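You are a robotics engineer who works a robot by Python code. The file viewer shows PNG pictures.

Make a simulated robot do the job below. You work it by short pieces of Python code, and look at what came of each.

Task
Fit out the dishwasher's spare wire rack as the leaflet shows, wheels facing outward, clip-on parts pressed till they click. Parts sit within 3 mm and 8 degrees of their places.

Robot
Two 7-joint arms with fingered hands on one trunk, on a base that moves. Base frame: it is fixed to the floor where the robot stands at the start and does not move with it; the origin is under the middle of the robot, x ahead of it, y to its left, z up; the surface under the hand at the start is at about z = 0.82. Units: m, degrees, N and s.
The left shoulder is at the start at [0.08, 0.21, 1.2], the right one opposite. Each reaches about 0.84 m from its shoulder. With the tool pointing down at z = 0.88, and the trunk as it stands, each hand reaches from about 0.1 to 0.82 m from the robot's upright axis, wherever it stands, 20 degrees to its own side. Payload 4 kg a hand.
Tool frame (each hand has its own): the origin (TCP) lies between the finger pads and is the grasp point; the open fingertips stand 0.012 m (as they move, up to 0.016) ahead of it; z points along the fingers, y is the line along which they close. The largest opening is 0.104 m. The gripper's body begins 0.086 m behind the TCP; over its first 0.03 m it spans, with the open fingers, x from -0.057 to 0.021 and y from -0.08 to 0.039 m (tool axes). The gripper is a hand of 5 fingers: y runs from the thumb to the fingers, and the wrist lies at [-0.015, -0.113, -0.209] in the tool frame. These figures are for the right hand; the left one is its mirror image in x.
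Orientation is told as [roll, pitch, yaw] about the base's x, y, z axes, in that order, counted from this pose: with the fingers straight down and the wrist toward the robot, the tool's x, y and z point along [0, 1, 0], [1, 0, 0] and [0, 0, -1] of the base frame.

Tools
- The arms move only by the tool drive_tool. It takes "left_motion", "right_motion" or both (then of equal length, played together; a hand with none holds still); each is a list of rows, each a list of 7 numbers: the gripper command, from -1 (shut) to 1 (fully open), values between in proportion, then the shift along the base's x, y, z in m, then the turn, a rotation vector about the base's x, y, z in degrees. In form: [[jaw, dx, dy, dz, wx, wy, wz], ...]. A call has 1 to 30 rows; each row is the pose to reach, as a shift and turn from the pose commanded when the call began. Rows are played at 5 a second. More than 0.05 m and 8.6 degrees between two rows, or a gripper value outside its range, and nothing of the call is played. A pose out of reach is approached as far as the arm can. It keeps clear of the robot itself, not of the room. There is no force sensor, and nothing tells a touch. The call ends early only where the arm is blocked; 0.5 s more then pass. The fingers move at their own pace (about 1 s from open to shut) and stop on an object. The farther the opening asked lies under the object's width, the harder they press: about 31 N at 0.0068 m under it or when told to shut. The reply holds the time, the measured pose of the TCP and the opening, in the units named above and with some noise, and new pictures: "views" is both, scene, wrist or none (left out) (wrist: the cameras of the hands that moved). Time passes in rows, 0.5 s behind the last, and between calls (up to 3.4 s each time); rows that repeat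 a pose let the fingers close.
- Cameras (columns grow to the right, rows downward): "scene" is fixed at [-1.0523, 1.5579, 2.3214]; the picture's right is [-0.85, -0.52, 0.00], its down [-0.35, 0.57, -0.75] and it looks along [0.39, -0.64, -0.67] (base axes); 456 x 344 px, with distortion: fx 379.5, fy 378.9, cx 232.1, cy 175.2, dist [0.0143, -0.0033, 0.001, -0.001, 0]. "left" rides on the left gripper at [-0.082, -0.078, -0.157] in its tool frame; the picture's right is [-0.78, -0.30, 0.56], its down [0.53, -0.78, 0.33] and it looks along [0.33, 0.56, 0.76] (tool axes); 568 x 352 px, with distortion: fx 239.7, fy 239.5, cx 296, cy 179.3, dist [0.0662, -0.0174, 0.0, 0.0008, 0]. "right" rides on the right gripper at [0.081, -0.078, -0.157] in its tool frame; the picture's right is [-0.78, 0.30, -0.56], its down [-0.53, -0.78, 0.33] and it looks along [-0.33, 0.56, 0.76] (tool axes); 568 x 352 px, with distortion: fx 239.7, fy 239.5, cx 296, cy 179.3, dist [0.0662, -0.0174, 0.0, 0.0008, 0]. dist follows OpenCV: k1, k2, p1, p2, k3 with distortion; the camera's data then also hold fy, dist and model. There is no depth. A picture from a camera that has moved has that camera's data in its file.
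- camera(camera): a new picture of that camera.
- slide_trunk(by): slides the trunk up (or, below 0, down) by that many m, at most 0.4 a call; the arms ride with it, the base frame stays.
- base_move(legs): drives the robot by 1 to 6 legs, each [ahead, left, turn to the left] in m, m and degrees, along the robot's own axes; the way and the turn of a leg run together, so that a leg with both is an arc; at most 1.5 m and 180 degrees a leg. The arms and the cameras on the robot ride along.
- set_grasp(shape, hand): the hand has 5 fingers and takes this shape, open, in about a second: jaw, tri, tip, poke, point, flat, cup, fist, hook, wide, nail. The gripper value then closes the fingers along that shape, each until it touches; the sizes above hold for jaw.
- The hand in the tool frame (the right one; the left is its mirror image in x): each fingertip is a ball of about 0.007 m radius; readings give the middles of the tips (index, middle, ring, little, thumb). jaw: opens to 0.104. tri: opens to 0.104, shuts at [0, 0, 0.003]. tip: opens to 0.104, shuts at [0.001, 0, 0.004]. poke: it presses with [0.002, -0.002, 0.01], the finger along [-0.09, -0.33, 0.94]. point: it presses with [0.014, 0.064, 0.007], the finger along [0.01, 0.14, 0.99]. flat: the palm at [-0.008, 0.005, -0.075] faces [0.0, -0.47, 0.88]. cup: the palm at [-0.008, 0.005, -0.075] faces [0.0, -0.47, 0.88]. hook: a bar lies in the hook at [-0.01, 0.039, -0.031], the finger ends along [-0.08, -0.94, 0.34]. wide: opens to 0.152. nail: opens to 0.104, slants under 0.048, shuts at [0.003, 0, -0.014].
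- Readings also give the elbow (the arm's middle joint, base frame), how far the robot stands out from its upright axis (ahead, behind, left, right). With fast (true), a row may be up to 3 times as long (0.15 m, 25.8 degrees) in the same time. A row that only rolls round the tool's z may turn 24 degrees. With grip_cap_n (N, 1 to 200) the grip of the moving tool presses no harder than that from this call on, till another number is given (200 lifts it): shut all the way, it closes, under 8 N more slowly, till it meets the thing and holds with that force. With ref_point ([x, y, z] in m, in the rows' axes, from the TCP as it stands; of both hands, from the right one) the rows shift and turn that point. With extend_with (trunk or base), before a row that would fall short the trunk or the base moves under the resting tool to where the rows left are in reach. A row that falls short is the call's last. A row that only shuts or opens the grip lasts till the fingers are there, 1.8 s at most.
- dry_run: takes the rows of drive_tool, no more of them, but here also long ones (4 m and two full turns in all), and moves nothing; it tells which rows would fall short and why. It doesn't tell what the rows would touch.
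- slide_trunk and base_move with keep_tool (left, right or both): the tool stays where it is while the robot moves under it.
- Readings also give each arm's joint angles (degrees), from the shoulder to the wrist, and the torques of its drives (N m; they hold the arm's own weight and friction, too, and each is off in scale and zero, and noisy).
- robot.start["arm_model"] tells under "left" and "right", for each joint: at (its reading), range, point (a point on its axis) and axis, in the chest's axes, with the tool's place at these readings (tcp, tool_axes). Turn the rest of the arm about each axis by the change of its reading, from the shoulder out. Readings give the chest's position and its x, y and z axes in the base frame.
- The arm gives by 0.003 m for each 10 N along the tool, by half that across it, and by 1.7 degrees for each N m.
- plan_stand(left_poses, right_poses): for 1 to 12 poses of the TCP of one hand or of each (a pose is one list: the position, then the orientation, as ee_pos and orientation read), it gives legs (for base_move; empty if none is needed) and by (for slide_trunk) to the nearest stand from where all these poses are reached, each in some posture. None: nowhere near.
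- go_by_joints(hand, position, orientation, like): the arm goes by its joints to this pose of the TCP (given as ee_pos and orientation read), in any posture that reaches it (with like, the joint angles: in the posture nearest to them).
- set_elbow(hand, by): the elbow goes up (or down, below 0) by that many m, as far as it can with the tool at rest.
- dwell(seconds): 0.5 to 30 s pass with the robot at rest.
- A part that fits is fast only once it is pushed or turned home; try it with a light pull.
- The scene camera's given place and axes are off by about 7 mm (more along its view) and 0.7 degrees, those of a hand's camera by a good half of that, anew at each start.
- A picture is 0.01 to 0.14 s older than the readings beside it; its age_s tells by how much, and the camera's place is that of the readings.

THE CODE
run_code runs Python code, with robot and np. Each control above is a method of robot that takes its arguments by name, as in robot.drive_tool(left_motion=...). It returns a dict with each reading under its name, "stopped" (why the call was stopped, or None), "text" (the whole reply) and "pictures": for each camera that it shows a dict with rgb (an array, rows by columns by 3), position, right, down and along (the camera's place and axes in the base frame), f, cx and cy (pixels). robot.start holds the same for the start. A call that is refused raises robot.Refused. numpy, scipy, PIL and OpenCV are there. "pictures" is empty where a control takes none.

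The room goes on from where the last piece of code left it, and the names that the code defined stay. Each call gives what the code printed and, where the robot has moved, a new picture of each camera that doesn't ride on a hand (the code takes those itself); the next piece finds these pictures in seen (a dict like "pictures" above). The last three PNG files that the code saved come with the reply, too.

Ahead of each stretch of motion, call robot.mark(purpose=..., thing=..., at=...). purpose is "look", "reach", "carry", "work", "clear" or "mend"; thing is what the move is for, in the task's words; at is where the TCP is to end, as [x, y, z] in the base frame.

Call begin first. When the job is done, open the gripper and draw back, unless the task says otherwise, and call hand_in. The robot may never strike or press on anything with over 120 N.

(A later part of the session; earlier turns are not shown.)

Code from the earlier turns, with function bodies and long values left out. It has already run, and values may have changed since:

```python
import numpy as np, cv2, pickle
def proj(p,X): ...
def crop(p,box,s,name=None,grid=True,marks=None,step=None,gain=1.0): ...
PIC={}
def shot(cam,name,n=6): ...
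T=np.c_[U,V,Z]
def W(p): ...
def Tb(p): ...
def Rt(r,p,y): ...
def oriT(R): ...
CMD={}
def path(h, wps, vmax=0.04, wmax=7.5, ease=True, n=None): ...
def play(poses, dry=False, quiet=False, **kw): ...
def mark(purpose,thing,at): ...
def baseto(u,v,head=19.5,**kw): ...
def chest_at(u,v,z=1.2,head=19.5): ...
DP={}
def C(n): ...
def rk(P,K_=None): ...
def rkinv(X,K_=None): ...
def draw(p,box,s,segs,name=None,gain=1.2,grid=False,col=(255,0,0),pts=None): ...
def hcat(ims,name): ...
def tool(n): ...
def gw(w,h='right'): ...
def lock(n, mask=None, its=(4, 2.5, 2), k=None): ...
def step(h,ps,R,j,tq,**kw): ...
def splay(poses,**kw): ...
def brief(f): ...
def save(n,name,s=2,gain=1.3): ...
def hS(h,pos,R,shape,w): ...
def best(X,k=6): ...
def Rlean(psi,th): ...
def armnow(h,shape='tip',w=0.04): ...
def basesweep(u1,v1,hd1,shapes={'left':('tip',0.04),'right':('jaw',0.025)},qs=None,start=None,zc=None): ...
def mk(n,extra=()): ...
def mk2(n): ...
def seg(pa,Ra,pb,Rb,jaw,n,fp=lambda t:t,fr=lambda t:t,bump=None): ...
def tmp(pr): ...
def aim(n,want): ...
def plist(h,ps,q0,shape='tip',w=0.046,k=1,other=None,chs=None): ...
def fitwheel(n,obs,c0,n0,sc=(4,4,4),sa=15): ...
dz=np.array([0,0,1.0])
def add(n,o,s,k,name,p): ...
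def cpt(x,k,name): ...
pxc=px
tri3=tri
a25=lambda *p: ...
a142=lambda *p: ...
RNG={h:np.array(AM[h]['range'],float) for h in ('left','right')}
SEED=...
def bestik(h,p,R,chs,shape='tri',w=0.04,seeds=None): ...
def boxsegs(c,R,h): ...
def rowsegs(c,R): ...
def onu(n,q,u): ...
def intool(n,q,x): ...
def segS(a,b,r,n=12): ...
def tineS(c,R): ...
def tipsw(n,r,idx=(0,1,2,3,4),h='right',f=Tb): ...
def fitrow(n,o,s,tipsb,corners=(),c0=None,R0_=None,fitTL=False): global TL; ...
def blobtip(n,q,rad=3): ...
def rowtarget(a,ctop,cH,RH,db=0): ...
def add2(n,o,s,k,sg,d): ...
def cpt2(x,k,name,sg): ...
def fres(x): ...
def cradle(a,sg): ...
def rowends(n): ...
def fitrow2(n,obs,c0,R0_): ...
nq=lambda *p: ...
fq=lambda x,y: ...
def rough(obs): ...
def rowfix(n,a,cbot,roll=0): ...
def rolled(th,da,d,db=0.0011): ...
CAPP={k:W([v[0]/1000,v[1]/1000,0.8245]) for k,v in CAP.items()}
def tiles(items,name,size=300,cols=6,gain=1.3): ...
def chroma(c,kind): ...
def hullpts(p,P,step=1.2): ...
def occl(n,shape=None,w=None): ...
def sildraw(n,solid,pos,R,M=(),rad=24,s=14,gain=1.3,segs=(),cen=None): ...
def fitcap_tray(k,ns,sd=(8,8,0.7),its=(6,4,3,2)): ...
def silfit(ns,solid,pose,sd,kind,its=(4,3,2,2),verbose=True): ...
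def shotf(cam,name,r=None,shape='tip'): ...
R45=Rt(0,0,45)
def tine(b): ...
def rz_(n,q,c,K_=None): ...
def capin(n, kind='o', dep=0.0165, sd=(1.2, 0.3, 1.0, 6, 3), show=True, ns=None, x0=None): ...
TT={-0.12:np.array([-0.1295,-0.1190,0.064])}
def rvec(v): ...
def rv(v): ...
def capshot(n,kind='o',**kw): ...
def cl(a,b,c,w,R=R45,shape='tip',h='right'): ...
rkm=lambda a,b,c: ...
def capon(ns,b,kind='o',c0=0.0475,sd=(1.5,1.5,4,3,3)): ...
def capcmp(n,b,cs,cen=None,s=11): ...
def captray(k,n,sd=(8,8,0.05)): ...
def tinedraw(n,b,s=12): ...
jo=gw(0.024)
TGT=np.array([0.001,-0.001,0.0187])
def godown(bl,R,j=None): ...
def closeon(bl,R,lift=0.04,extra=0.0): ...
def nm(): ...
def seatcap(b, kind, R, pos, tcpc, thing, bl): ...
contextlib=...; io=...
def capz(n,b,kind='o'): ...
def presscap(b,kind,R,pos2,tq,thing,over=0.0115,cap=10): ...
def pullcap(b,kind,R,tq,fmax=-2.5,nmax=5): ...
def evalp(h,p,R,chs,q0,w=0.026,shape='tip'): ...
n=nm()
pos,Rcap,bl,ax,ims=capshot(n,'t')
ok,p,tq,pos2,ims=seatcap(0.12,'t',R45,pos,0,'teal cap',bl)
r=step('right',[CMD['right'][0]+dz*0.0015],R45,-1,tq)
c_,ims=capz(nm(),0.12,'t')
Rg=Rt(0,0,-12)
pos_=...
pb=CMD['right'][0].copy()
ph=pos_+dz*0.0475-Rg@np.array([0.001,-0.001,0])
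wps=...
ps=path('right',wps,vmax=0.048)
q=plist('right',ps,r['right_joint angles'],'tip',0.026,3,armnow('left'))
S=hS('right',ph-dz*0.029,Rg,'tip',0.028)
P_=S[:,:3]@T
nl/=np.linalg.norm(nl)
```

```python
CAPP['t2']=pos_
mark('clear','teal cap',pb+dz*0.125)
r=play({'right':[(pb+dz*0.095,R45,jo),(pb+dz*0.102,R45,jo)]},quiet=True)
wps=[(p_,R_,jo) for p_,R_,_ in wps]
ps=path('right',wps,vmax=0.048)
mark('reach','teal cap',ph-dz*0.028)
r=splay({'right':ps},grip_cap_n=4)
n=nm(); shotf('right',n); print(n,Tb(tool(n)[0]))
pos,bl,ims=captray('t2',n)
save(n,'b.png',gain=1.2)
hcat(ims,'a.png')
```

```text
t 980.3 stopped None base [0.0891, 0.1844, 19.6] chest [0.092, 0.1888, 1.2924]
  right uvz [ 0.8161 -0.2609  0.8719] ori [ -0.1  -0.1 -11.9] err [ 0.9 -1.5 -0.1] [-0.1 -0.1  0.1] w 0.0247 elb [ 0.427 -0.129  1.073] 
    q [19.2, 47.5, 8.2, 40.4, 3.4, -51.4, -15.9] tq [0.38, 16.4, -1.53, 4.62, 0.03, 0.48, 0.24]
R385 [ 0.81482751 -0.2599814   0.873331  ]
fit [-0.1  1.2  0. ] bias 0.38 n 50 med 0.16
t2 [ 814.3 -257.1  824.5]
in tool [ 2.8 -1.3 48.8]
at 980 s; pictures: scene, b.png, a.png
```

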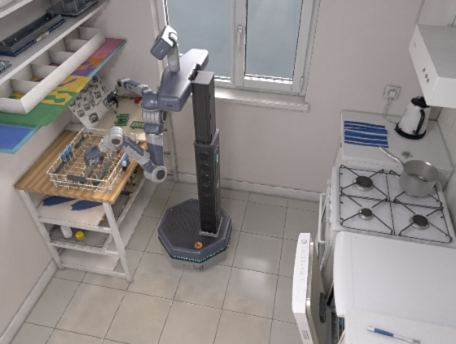

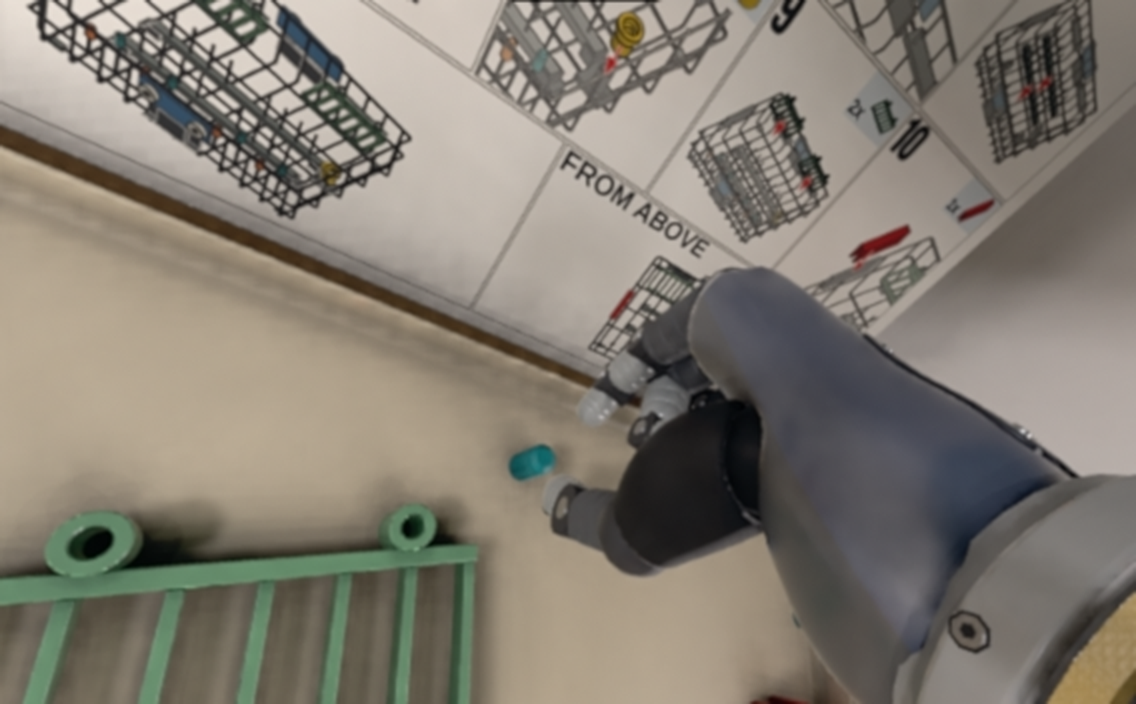

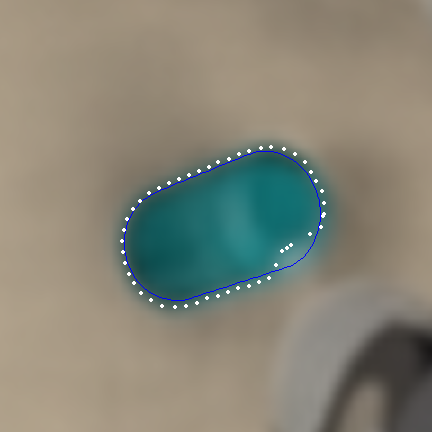

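```python
CAPP['t2']=pos
pg,r=godown(bl,Rg)
n=nm(); shotf('right',n); print(n,Tb(tool(n)[0]))
pos,bl,ims=captray('t2',n)
if np.abs(bl-TGT).max()<0.004:
    pt=tine(0.04); mark('carry','teal cap',pt+dz*0.002)
    pg,r=closeon(bl,Rg)
    n=nm(); shotf('right',n)
    pos,Rcap,bl,ax,ims2=capin(n,'t'); ims+=ims2+[crop(PIC[n],(265,200,310,250),9,grid=True)]
hcat(ims,'a.png')
TT[0.04]=np.array([-0.1288,0.0406,0.094])
p1=rkm(-126.3,42.8,122)
wps=[(pg+dz*0.09+W([-0.025,0.03,0]),Rg,-1),(W([0.69,0.0,0.985]),Rt(0,0,12),-1),(W([0.57,0.27,0.99]),Rt(0,0,38),-1),(p1+dz*0.045,R45,-1),(p1+dz*0.012,R45,-1)]
ps=path('right',wps,vmax=0.047)+[(p1,R45,-1)]
q=plist('right',ps,r['right_joint angles'],'tip',0.012,3,armnow('left'))
```

```text
R386 [ 0.81643975 -0.25869692  0.84046952]
fit [0.7 1.1 0. ] bias 0.25 n 57 med 0.15
t2 [ 815.  -256.   824.5]
in tool [ 2.3 -2.  16. ]
[[0.0012, 0.0103, 0.004], [-0.0003, -0.0125, 0.0026]] 0.007
fit [-0.6  0.1 -1.5 -0.   2.5] bias 0.16 n 34 med 0.07
base in tool [-0.2 -1.7 18.3] axis [ 0.001  0.044 -0.999] tilt 2.3  rack base [ 131.7 -560.4   45.6] top [ 132.6 -560.6   67.6]
0 [ 124. -550.   82.] room 0.104 tab 0.071 rackH 0.240 wireH 8.600 rackA 0.189 oth 0.390 e 0.001 [ 17.  45.   8.  50.   2. -58. -13.]
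3 [  74. -444.  133.] room 0.100 tab 0.122 rackH 0.199 wireH 75.000 rackA 0.159 oth 0.374 e 0.001 [ 10.  34.   4.  78.   4. -76. -10.]
6 [  24. -322.  160.] room 0.130 tab 0.149 rackH 0.098 wireH 132.600 rackA 0.144 oth 0.363 e 0.001 [  0.  27.  -2.  95.   6. -85.  -7.]
9 [ -27. -197.  166.] room 0.165 tab 0.156 rackH 0.041 wireH 135.100 rackA 0.130 oth 0.318 e 0.001 [-11.  24.  -9. 101.   4. -88.   1.]
12 [-78. -72. 169.] room 0.195 tab 0.158 rackH 0.043 wireH 93.000 rackA 0.116 oth 0.206 e 0.001 [-25.  27. -17.  98.   2. -87.   9.]
15 [-126.   43.  157.] room 0.236 tab 0.146 rackH 0.031 wireH 48.900 rackA 0.111 oth 0.124 e 0.001 [-37.  33. -21.  87.   3. -82.  15.]
17 [-126.   43.  122.] room 0.257 tab 0.111 rackH -0.004 wireH 30.400 rackA 0.107 oth 0.148 e 0.000 [-37.  30. -22.  84.   2. -76.  15.]
at 984 s; pictures: scene, a.png
```

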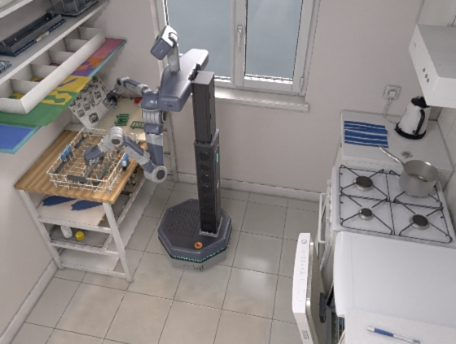

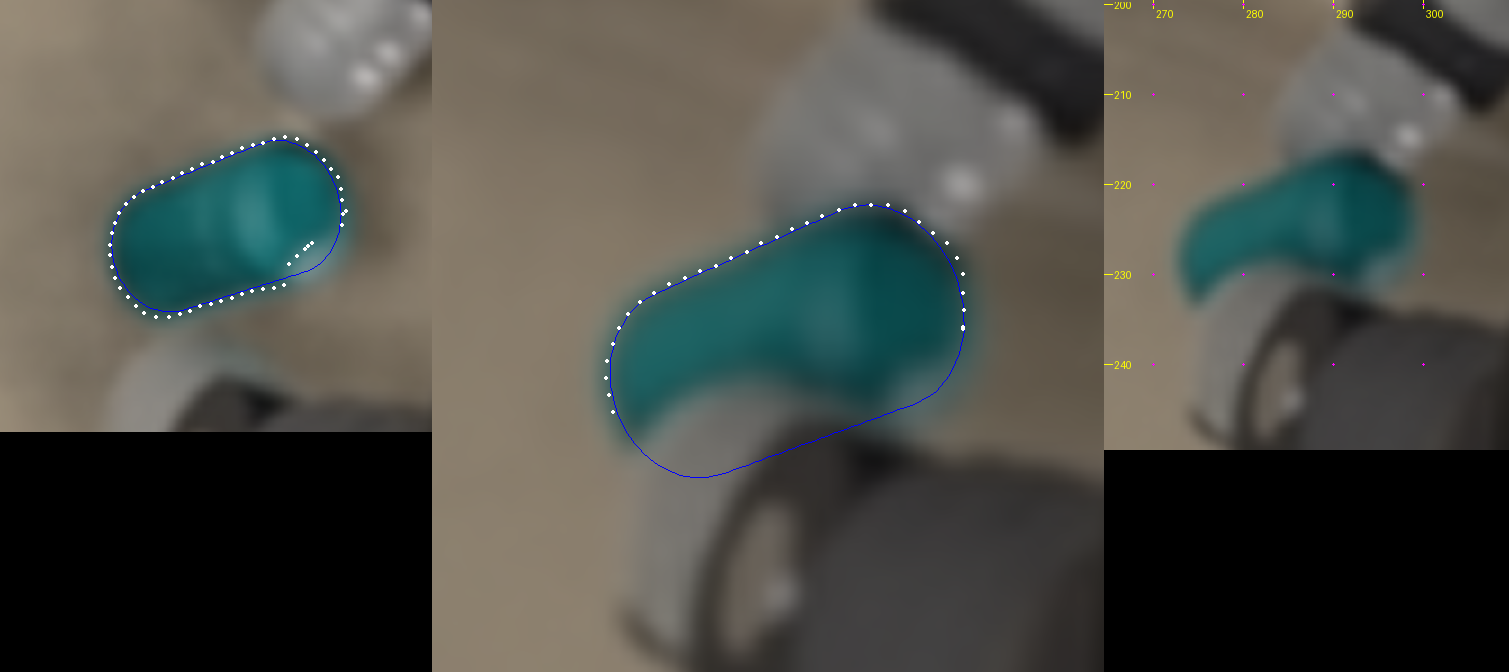

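```python
p1=rkm(-127.3,43.8,122)
wps[-2:]=[(p1+dz*0.045,R45,-1),(p1+dz*0.012,R45,-1)]
ps=path('right',wps,vmax=0.047)+[(p1,R45,-1)]
r=splay({'right':ps},grip_cap_n=3)
print(np.array(r['right_fingertips'])[[0,4]].round(4).tolist())
n=nm(); pos,Rcap,bl,ax,ims=capshot(n,'t')
hcat(ims+[tinedraw(n,0.04,10)],'a.png')
```

```text
t 988.4 stopped None base [0.0891, 0.1844, 19.6] chest [0.0916, 0.1889, 1.2929]
  right uvz [0.5371 0.3399 0.9406] ori [-0.1 -0.1 45.1] err [-0.2 -0.5 -1.8] [ 0.  -0.1  0.1] w 0.0048 elb [0.333 0.008 1.018] 
    q [-36.8, 28.8, -21.9, 85.1, 1.4, -75.8, 14.9] tq [0.85, 12.21, 0.32, 4.36, -0.25, 0.44, 0.15]
[[0.0003, 0.0116, 0.005], [0.0009, -0.0121, 0.0021]]
lock R388 302 med 0.21 [-1.3 -1.  -0.8] [-0.1   0.    0.02]
tcp [-129.6   43.   119.6]
fit [-0.7  0.1 -1.2  1.   2.3] bias 0.27 n 35 med 0.13
base in tool [ 0.2 -0.8 18.8] axis [-0.017  0.04  -0.999] tilt 2.4  rack base [-130.2   42.6  100.8] top [-129.4   42.9  122.8]
at 988 s; pictures: scene, a.png
```

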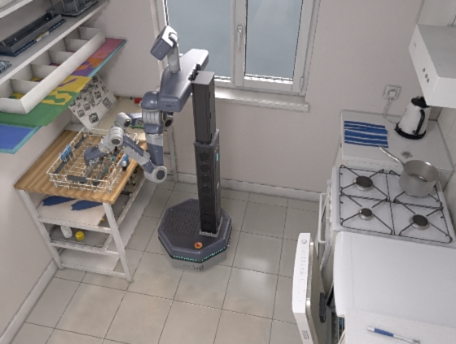

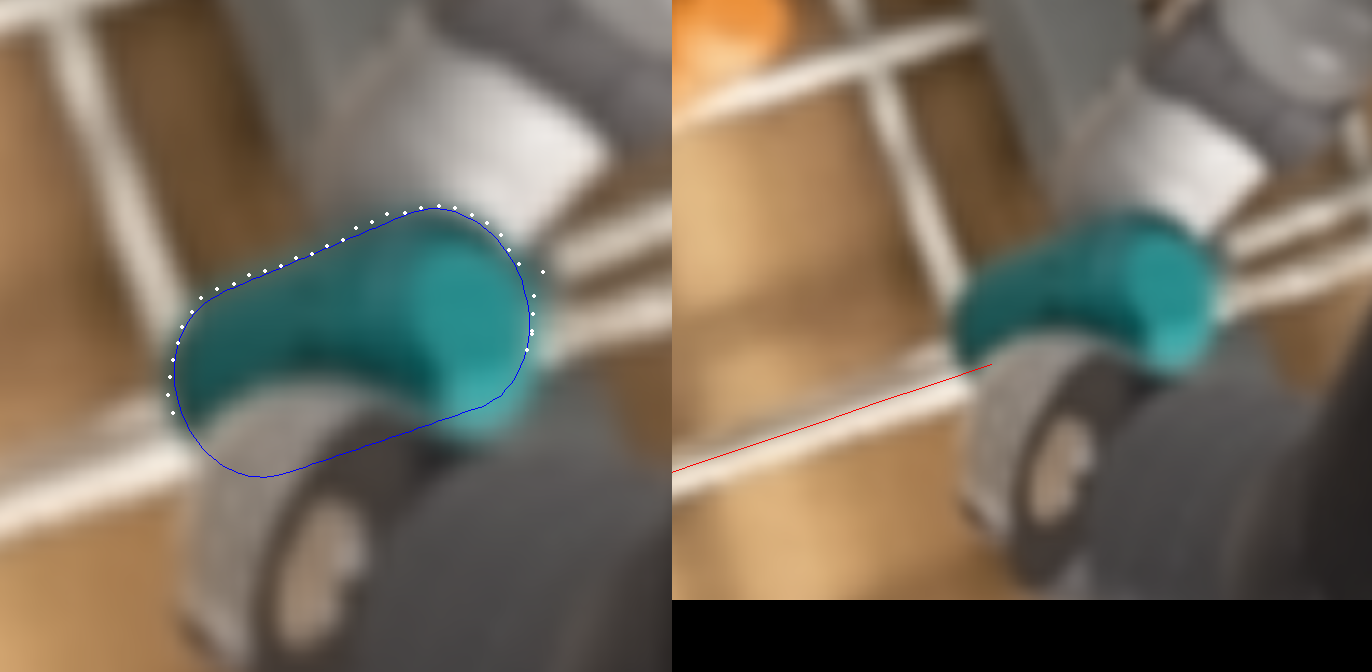

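```python
TT[0.04]=np.array([-0.1288,0.0403,0.094])
ok,p,tq,pos2,ims=seatcap(0.04,'t',R45,pos,0,'teal cap',bl)
if ok:
    ps_,r,ims=presscap(0.04,'t',R45,pos2,tq,'teal cap',cap=9.5)
    ft=np.array(r['right_fingertips'])
    if ft[0,1]-ft[4,1]>0.018:
        c_,F,r,ims2=pullcap(0.04,'t',R45,tq,fmax=-3.3,nmax=3); ims+=ims2
hcat(ims,'a.png')
```

```text
corr [ 1.4 -2.3 -6.8]
cmd [-125.9   41.5  107.2] act [-124.3   41.8  106.9] F [-0.8 -0.3  1.4] w 0.0053 0.032 None
lock R389 296 med 0.23 [-2.  -1.9 -0.8] [-0.1  -0.04  0.03]
tcp [-126.4   40.   106.1]
fit [ 0.2  0.2 -4.3  8.3  1. ] bias 0.58 n 32 med 0.12
base in tool [ 2.4 -2.  15.6] axis [-0.144  0.017 -0.989] tilt 8.2  rack base [-129.4   40.3   90.4] top [-127.    38.3  112.2]
ok False
at 990 s; pictures: scene, a.png
```

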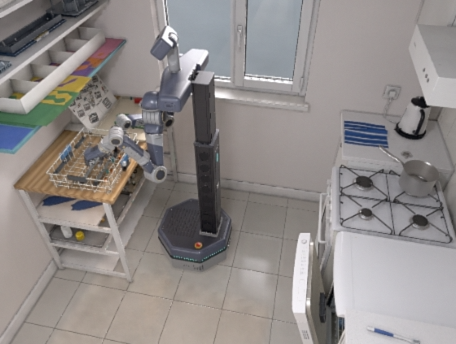

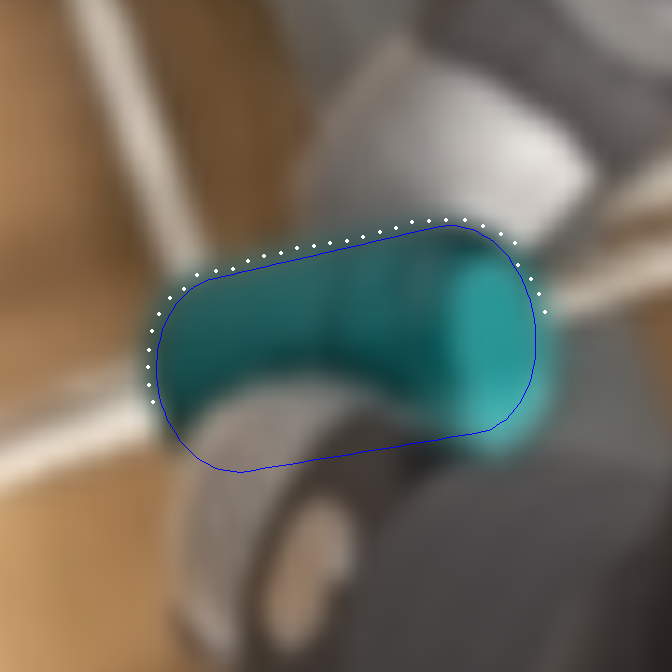

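```python
p=CMD['right'][0]+rv([-0.0018,0.0016,0])
r=step('right',[p+dz*0.001,p,p-dz*0.002,p-dz*0.004],R45,-1,tq)
print(np.array(r['right_fingertips'])[[0,4]].round(4).tolist())
n=nm(); pos2,Rcap,bl,ax,ims=capshot(n,'t',dep=0.013,sd=(1.2,0.3,2,6,3))
hcat(ims+[tinedraw(n,0.04,10)],'a.png')
```

```text
cmd [-127.7   43.1  103.2] act [-128.3   43.5  102. ] F [ 0.1 -0.1  1.9] w 0.0055 0.032 None
[[0.001, 0.0084, 0.0037], [-0.0002, -0.0124, 0.0033]]
lock R390 306 med 0.23 [-0.  -1.9 -0.1] [-0.03 -0.09  0.04]
tcp [-128.4   41.6  101.9]
fit [ 0.2  0.1 -2.1  2.6  1. ] bias 0.19 n 30 med 0.1
base in tool [ 1.1 -2.1 14.4] axis [-0.045  0.018 -0.999] tilt 2.6  rack base [-130.6   40.9   87.5] top [-129.7   40.5  109.4]
at 991 s; pictures: scene, a.png
```

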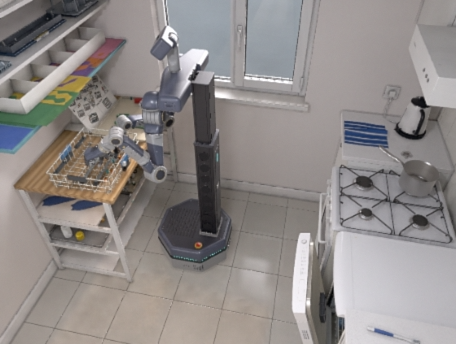

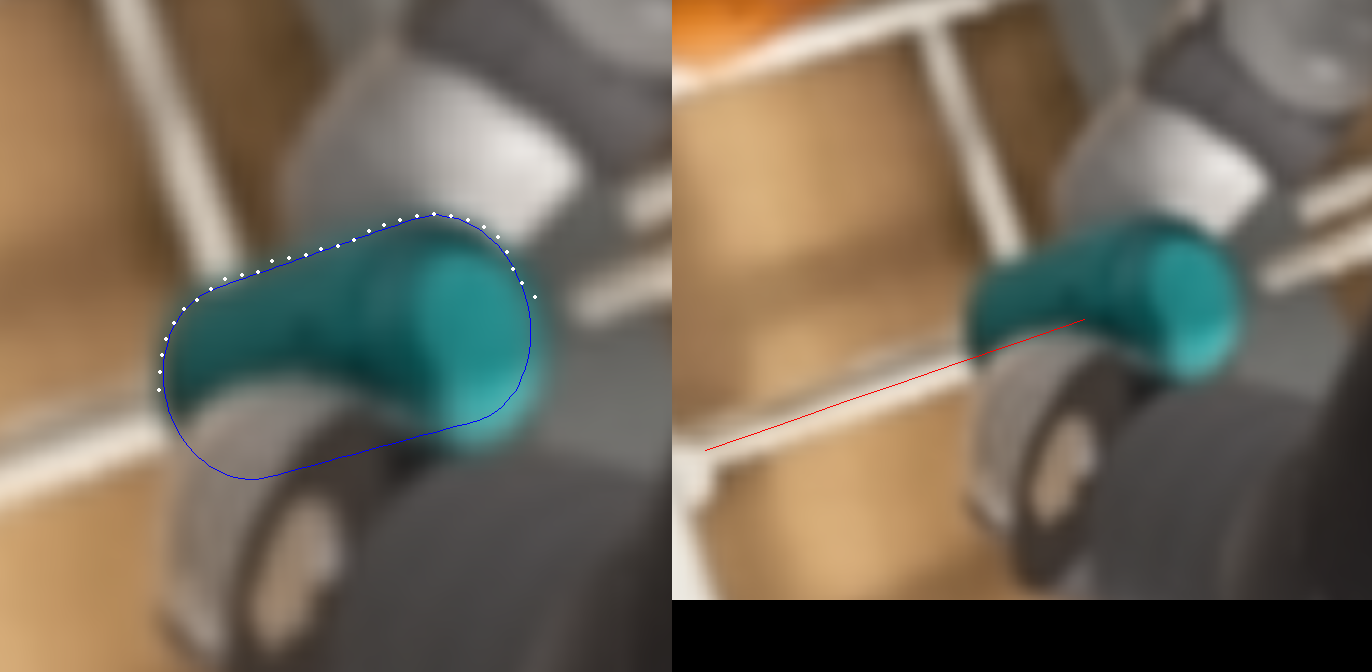

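```python
ps_,r,ims=presscap(0.04,'t',R45,pos2,tq,'teal cap',cap=9.5,over=0.0105)
ft=np.array(r['right_fingertips'])
if ft[0,1]-ft[4,1]>0.018 and abs(ft[0,0]-ft[4,0])<0.004:
    c_,F,r,ims2=pullcap(0.04,'t',R45,tq,fmax=-3.3,nmax=3); ims+=ims2
hcat(ims,'a.png')
```

```text
cmd [-126.8   42.8   83.3] act [-126.2   42.7   87.2] F [ 0.1 -0.  10.4] w 0.0027 0.032 None
[[0.001, 0.0084, 0.0037], [-0.0002, -0.0124, 0.0033]]
R391 tcp [-128.    41.8   87.5] cap base 77.9 in 16.1 rel 9.6
cmd [-126.8   42.8   91.2] act [-127.7   42.4   89.2] F [-0.2  0.4  2. ] w 0.0049 0.032 None
cmd [-126.8   42.8   94.2] act [-127.6   42.    90.9] F [ 1.2  3.1 -1.1] w 0.0041 0.032 None
cmd [-126.8   42.8   96.3] act [-127.1   41.6   91.5] F [ 0.4  2.  -2.3] w 0.004 0.032 None
cmd [-126.8   42.8   97.5] act [-127.3   41.7   94.7] F [-0.2  2.1 -3.6] w 0.0037 0.032 None
R392 tcp [-128.1   40.2   92.9] cap base 78.2 in 15.8 rel 14.7
at 995 s; pictures: scene, a.png
```

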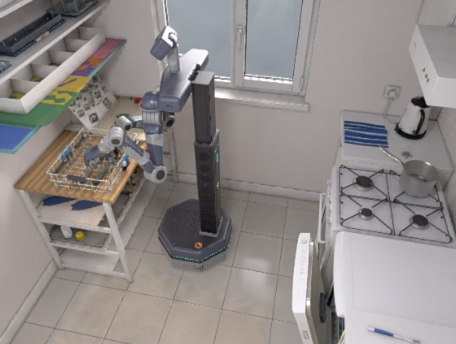

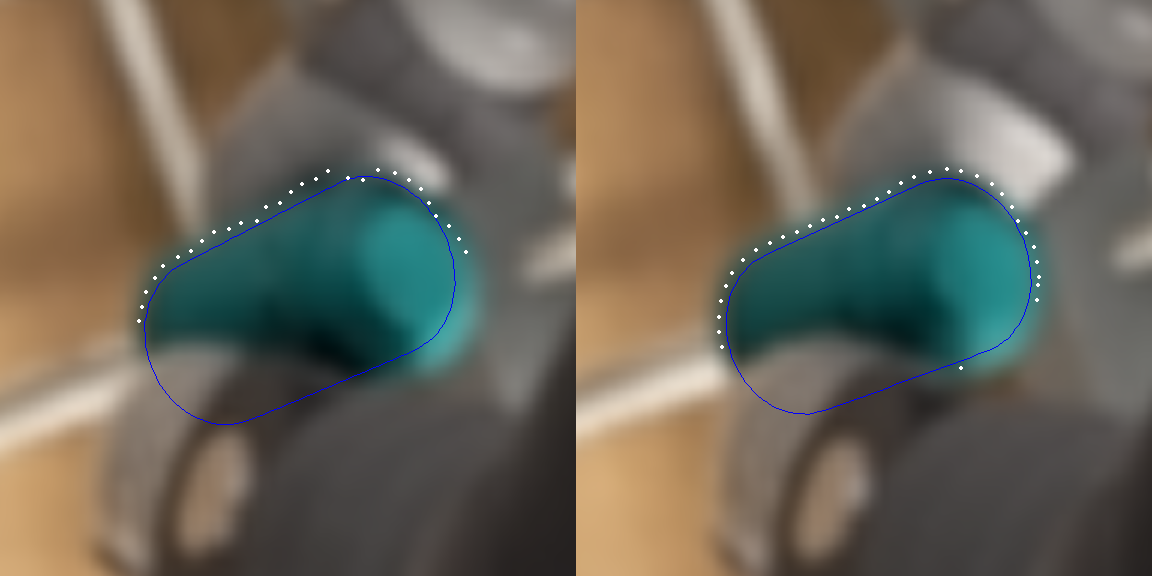

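```python
brief(Rlean); brief(chest_at); brief(baseto); brief(basesweep); print(SEED); print(RNG['left'])
print(oriT(Rlean(3,24)), (Rlean(3,24)[:,2]@T).round(2))
for bu,bv,hd,cz in [(0.11,-0.07,-0.5,1.2),(0.15,-0.07,-0.5,1.25),(0.15,-0.07,-15,1.25),(0.15,-0.03,-25,1.25),(0.15,-0.10,-15,1.2)]:
    chs=chest_at(bu,bv,cz,hd)
    print('stand',bu,bv,hd,cz)
    for k,ros,ys in (('t3',(0,-10,-20),(-45,-30,-15,0)),('t4',(0,-10,-20),(-45,-30,-15,0,15))):
        out=[]
        for y in ys:
            for ro in ros:
                e,g,kk,q=evalp('left',CAPP[k]+dz*0.0187,Rt(ro,0,y),chs,[30,40,20,60,-10,-60,-20])
                if e<0.1: out.append((float(round(g,3)),y,ro,kk,q.round(0).tolist()))
        out.sort(reverse=True)
        for ro in ros:
            for o in [o for o in out if o[2]==ro][:1]: print('   ',k,o)
```

```text
Rlean : Rt 0 0 psi call3 =>Q; np cos|self np radians|self th call1 call1 unary_ne Z * np sin|self np radians|self th call1 call1 Q None None build_sl 0 build_tu [] * - =>z; np c_ np cross|self Q None None build_sl 1 build_tu [] z call2 Q None None build_sl 1 build_tu [] z build_tu [] RET

chest_at : W u, v z build_li call1 Rz head call1 build_tu RET

baseto : LAST 'r' [] 'robot x, y, heading' [] unpack_s =>x, y; =>hd; W u, v 0 build_li call1 None 2 binary_s np array|self x, y build_li call1 - =>d; np radians|self head, hd - call1 =>dth; np radians|self hd call1 dth 2 / + =>a; np cos|self a call1 np sin|self a call1 =>s, c; abs dth call1 1e-06 bool(<) pop_jump 1 jump_for dth 2 / np sin|self dth 2 / call1 / =>k; float k, c d 0 [] * s, d 1 [] * + * call1 float k, s unary_ne d 0 [] * c, d 1 [] * + * call1 float head, hd - call1 build_li =>leg; robot base_move () 'legs' leg build_li build_ma kw dict_mer call1 =>r; sync call0 report r call1 r RET

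basesweep : LAST 'r' [] 'robot x, y, heading' [] unpack_s =>x, y; =>hd; Tb x, y 0 build_li call1 =>b0, zc; copy to_bool pop_jump LAST 'r' [] 'chest position' [] 2 [] =>zc; start to_bool pop_jump start None 2 binary_s =>b0, start; 2 [] =>hd; shapes get_iter h swap build_ma swap get_iter for_iter =>h, h; build_li map_add jump_bac =>o; =>h; arcpts b0, hd u1, v1 build_tu hd1 call4 =>A; A get_iter for_iter unpack_s =>u, v; =>hh; chest_at u, v zc hh call4 =>chs; shapes get_iter for_iter =>h; qpose h, qs to_bool pop_jump qs, h [] jump_for LAST 'r' [] h '_joint angles' + [] chs call3 unpack_s =>p; =>R; =>P; np r_ hS h p R build_li shapes, h [] list_ext call6 call0 armS P call1 build_tu [] =>S; o, h [] append|self min roomgap S call1 values|self call0 call1 tablegap S call1 rackgap S call1 build_tu call1 jump_bac jump_bac print o items|self call0 get_iter h v swap build_ma swap get_iter for_iter unpack_s =>h, v; h np min|self v 0 call2 round|self 3 call1 tolist|self call0 map_add jump_bac swap =>v; =>h; 'max base u' round max <code object <genexpr> at make_fun A get_iter call0 call1 3 call2 call3 return_c swap swap =>h; reraise swap swap =>v; =>h; reraise

{'right': [[0, 45, 0, 70, 0, -65, 0], [20, 50, 5, 50, 40, -100, -80], [-10, 45, 20, 70, -30, -80, 70]], 'left': [[0, 45, 0, 70, 0, -65, 0], [-20, 50, -5, 50, -40, -100, 80], [10, 45, -20, 70, 30, -80, -70]]}
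[[-107.  107.]
 [ -66.  124.]
 [-147.  147.]
 [   2.  147.]
 [-164.  164.]
 [-115.  115.]
 [-172.  172.]]
[-24.   0.   3.] [ 0.02 -0.41 -0.91]
stand 0.11 -0.07 -0.5 1.2
    t4 (0.01, -15, 0, 'sill', [-47.0, 49.0, -1.0, 49.0, -29.0, -75.0, 54.0])
    t4 (0.023, -15, -10, 'sill', [-40.0, 43.0, -8.0, 58.0, -18.0, -71.0, 57.0])
    t4 (0.036, 0, -20, 'sill', [-44.0, 40.0, -3.0, 61.0, -26.0, -70.0, 76.0])
stand 0.15 -0.07 -0.5 1.25
    t4 (0.01, -15, 0, 'sill', [-50.0, 44.0, -3.0, 48.0, -30.0, -73.0, 62.0])
    t4 (0.023, -15, -10, 'sill', [-41.0, 38.0, -16.0, 57.0, -18.0, -68.0, 67.0])
    t4 (0.036, 0, -20, 'sill', [-46.0, 35.0, -8.0, 59.0, -28.0, -67.0, 85.0])
stand 0.15 -0.07 -15 1.25
    t3 (0.018, -30, -10, 'wall', [-14.0, 68.0, 13.0, 5.0, -18.0, -34.0, 24.0])
    t3 (0.024, -15, -20, 'wall', [-17.0, 59.0, 16.0, 19.0, -21.0, -37.0, 41.0])
    t4 (0.01, -15, 0, 'sill', [-36.0, 34.0, -6.0, 64.0, -29.0, -80.0, 62.0])
    t4 (0.023, -15, -10, 'sill', [-31.0, 28.0, -9.0, 72.0, -23.0, -73.0, 65.0])
    t4 (0.036, 0, -20, 'sill', [-36.0, 25.0, -5.0, 74.0, -30.0, -72.0, 84.0])
stand 0.15 -0.03 -25 1.25
    t3 (0.005, -45, 0, 'wall', [-6.0, 68.0, 13.0, 5.0, -17.0, -36.0, 7.0])
    t3 (0.018, -30, -10, 'wall', [-7.0, 63.0, 15.0, 14.0, -18.0, -39.0, 24.0])
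    t3 (0.024, -15, -20, 'wall', [-10.0, 56.0, 18.0, 24.0, -23.0, -39.0, 43.0])
    t4 (0.01, -15, 0, 'sill', [-28.0, 34.0, -7.0, 64.0, -29.0, -81.0, 64.0])
    t4 (0.023, -15, -10, 'sill', [-26.0, 28.0, -7.0, 72.0, -25.0, -74.0, 66.0])
    t4 (0.036, 0, -20, 'sill', [-29.0, 25.0, -5.0, 73.0, -31.0, -74.0, 87.0])
stand 0.15 -0.1 -15 1.2
    t3 (0.005, -45, 0, 'wall', [-15.0, 60.0, 12.0, 30.0, -9.0, -53.0, -2.0])
    t3 (0.018, -30, -10, 'wall', [-16.0, 57.0, 15.0, 34.0, -12.0, -53.0, 15.0])
    t3 (0.024, -15, -20, 'wall', [-13.0, 52.0, 4.0, 41.0, -8.0, -52.0, 38.0])
    t4 (0.01, -15, 0, 'sill', [-33.0, 31.0, -8.0, 78.0, -27.0, -89.0, 56.0])
    t4 (0.023, -15, -10, 'sill', [-26.0, 26.0, -13.0, 85.0, -21.0, -83.0, 60.0])
    t4 (0.036, 0, -20, 'sill', [-29.0, 23.0, -12.0, 87.0, -26.0, -82.0, 79.0])
at 995 s; pictures: none, as the robot has not moved
```

```python
Xn=W([0.516,-0.447,0.84]); bs=best(Xn,14); print(bs)
ims=[]
for d,n,q in bs[:12]:
    ims.append(crop(PIC[n],(q[0]-32,q[1]-32,q[0]+32,q[1]+32),5,grid=False,gain=1.2))
from PIL import Image
def grid_(ims,cols,name):
    w=max(i.size[0] for i in ims); h=max(i.size[1] for i in ims); rows=(len(ims)+cols-1)//cols
    G=Image.new('RGB',(w*cols,h*rows))
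    for k,i in enumerate(ims): G.paste(i,((k%cols)*w,(k//cols)*h))
    G.save(name)
grid_(ims,4,'a.png')
```

```text
[(np.float64(0.227), 'L190', [396, 326]), (np.float64(0.257), 'R3', [415, 296]), (np.float64(0.273), 'R4', [387, 296]), (np.float64(0.289), 'R8', [416, 329]), (np.float64(0.291), 'R8b', [412, 327]), (np.float64(0.293), 'R2', [363, 292]), (np.float64(0.297), 'R6', [427, 317]), (np.float64(0.307), 'R14', [375, 122]), (np.float64(0.309), 'R7', [402, 313]), (np.float64(0.318), 'R5', [387, 307]), (np.float64(0.32), 'R13', [359, 132]), (np.float64(0.321), 'R10', [398, 140]), (np.float64(0.321), 'R11', [401, 139]), (np.float64(0.324), 'R15', [354, 130])]
at 995 s; pictures: a.png
```

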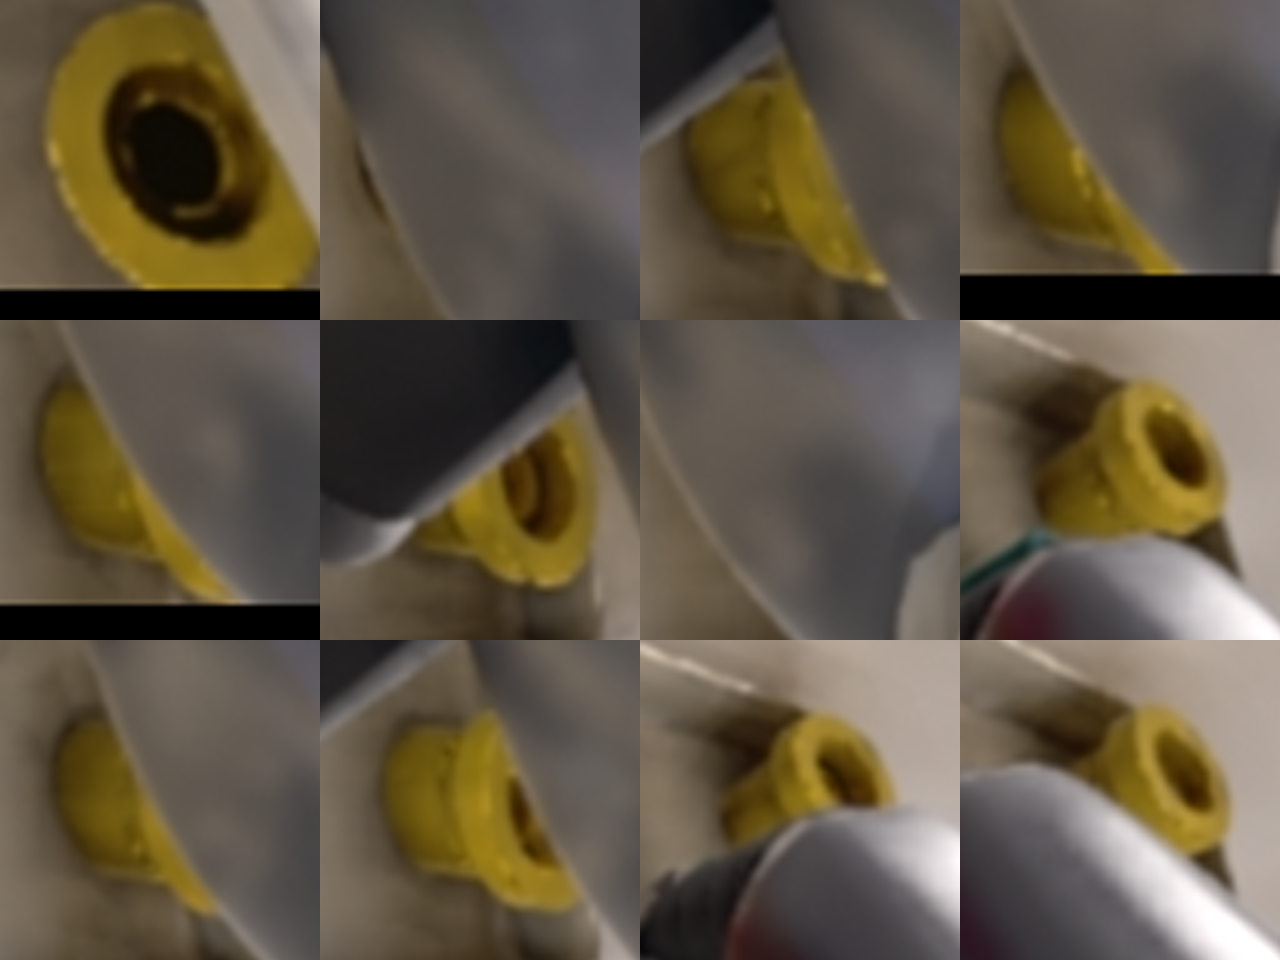

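```python
def circ(c,r,n=36,R=np.eye(3)):
    t=np.linspace(0,2*np.pi,n+1); return np.array(c)+np.c_[r*np.cos(t),r*np.sin(t),0*t]@R.T
def nozsegs(base,R=np.eye(3),rb=0.015,rf=0.020,h=0.032,tf=0.007,ri=0.0105):
    z=R[:,2]
    return [circ(base,rb,R=R),circ(base+z*(h-tf),rf,R=R),circ(base+z*h,rf,R=R),circ(base+z*h,ri,R=R)]
Xb=W([0.516,-0.447,0.8245]); ims=[]
for n in ['L190','R14','R5','R13','R15','R10']:
    q=proj(C(n),Xb+dz*0.02); q=[int(q[0]),int(q[1])]
    ims.append(draw(C(n),(q[0]-36,q[1]-36,q[0]+36,q[1]+36),7,nozsegs(Xb),gain=1.3))
grid_(ims,3,'a.png')
ims=[]
for n in ['R311','R312','R313','R314']:
    with contextlib.redirect_stdout(io.StringIO()):
        lock(n,mk(n),its=(5,3,2,2))
    X=rk([0.0,-0.18,0.045]); q=proj(C(n),X); q=[int(q[0]),int(q[1])]; print(n,q,DP[n].round(1))
    ims.append(draw(C(n),(q[0]-60,q[1]-50,q[0]+60,q[1]+50),6,[circ(X,0.010)],gain=1.3))
grid_(ims,2,'b.png')
```

```text
R311 [368, 330] [-0.7 -1.4  0.6  0.   0.   0. ]
R312 [52, 229] [ 0.4 -1.7 -1.9 -0.1 -0.2 -0.1]
R313 [40, 222] [ 1.7 -0.6 -1.5 -0.1 -0.3 -0.1]
R314 [39, 227] [ 1.5 -0.3 -0.8 -0.  -0.2 -0.1]
at 995 s; pictures: a.png, b.png
```

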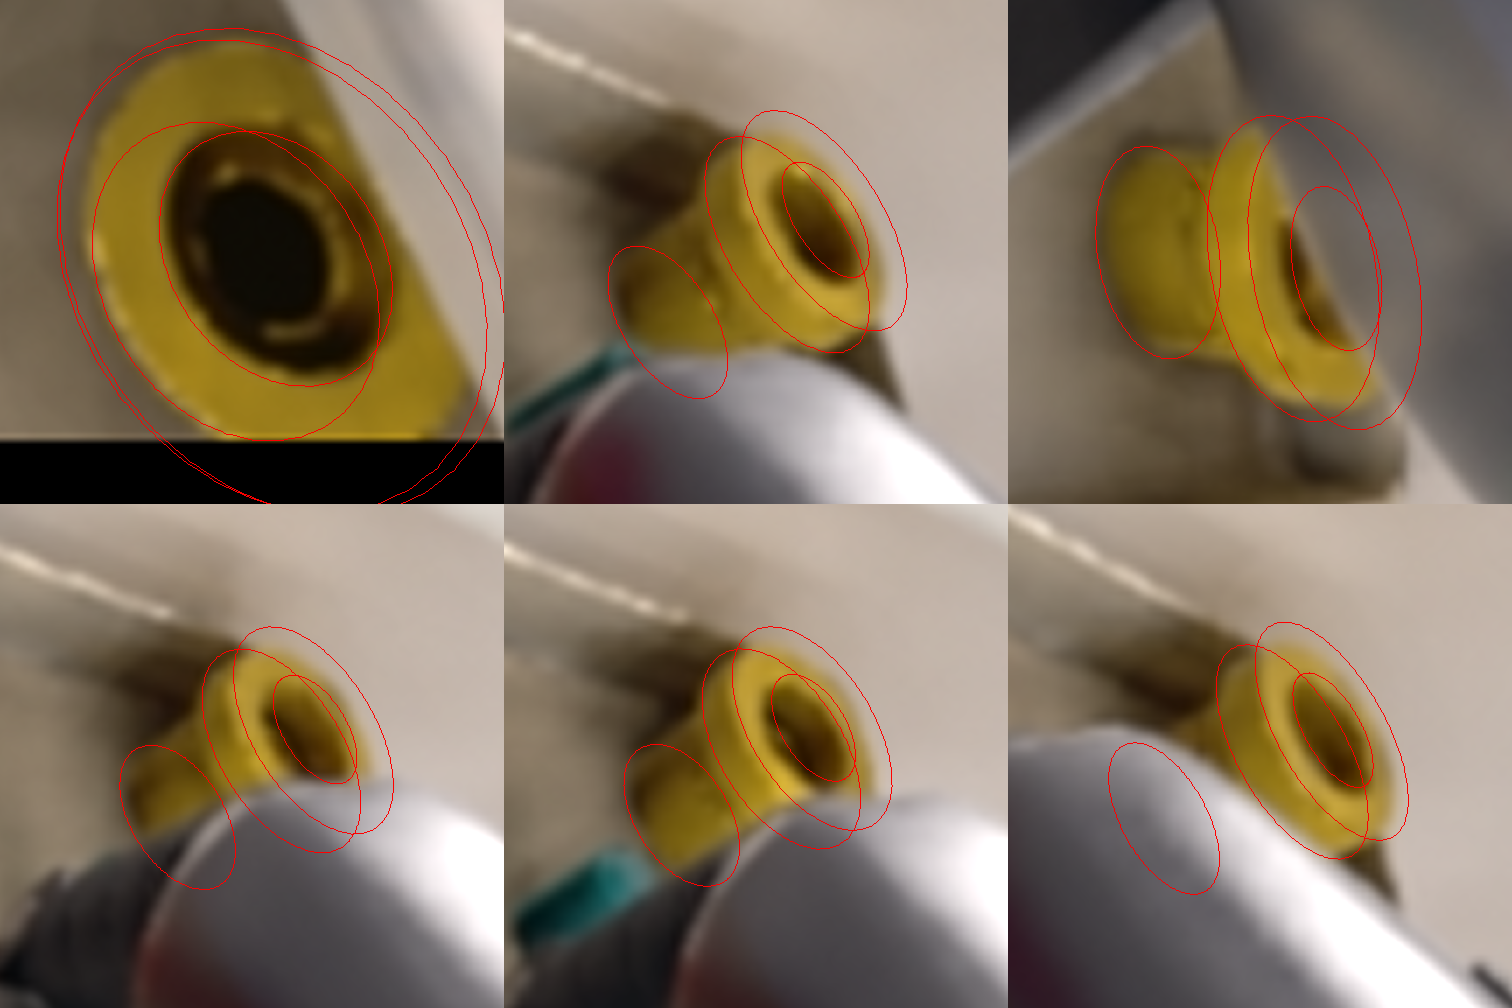

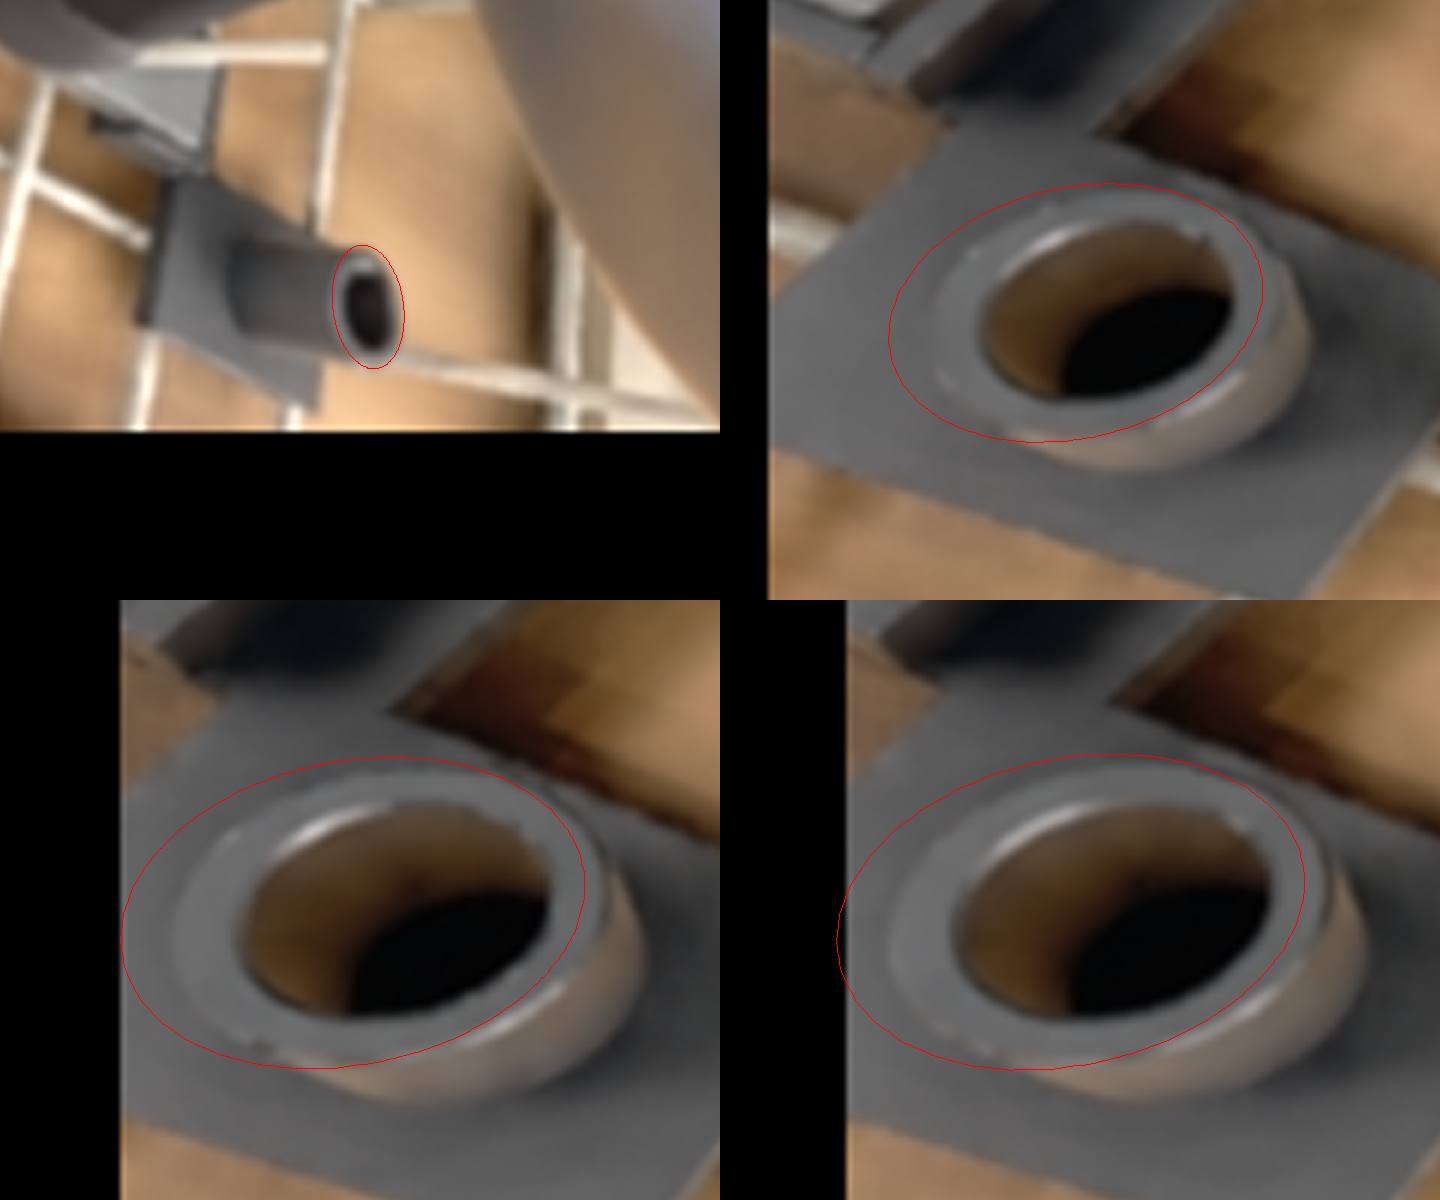

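```python
obs=[('R311',pxc((308,280),6,(369,311))),('R312',pxc((-8,179),6,(387,312))),('R313',pxc((-20,172),6,(395,312))),('R314',pxc((-21,177),6,(391,312)))]
X,e=tri3(obs); print(rkinv(X)*1000,e)
TUBE=rkinv(X)
ims=[]
for n in ['R311','R312','R313']:
    q=proj(C(n),X); q=[int(q[0]),int(q[1])]
    ims.append(draw(C(n),(q[0]-45,q[1]-45,q[0]+55,q[1]+45),5,[circ(X,0.009),circ(X,0.0065),circ(X-dz*0.022,0.009)],gain=1.3))
grid_(ims,3,'b.png')
Xb=W([0.5160,-0.4465,0.8245]); ims=[]
for n in ['L190','R14','R5','R13','R15','R10']:
    q=proj(C(n),Xb+dz*0.02); q=[int(q[0]),int(q[1])]
    ims.append(draw(C(n),(q[0]-36,q[1]-36,q[0]+36,q[1]+36),7,nozsegs(Xb,rb=0.0135,rf=0.018,h=0.030,tf=0.007,ri=0.0098),gain=1.3))
grid_(ims,3,'a.png')
```

```text
[   0.09643112 -181.07801318   44.21449236] [0.7, 0.7, 0.8, 0.4]
at 995 s; pictures: b.png, a.png
```

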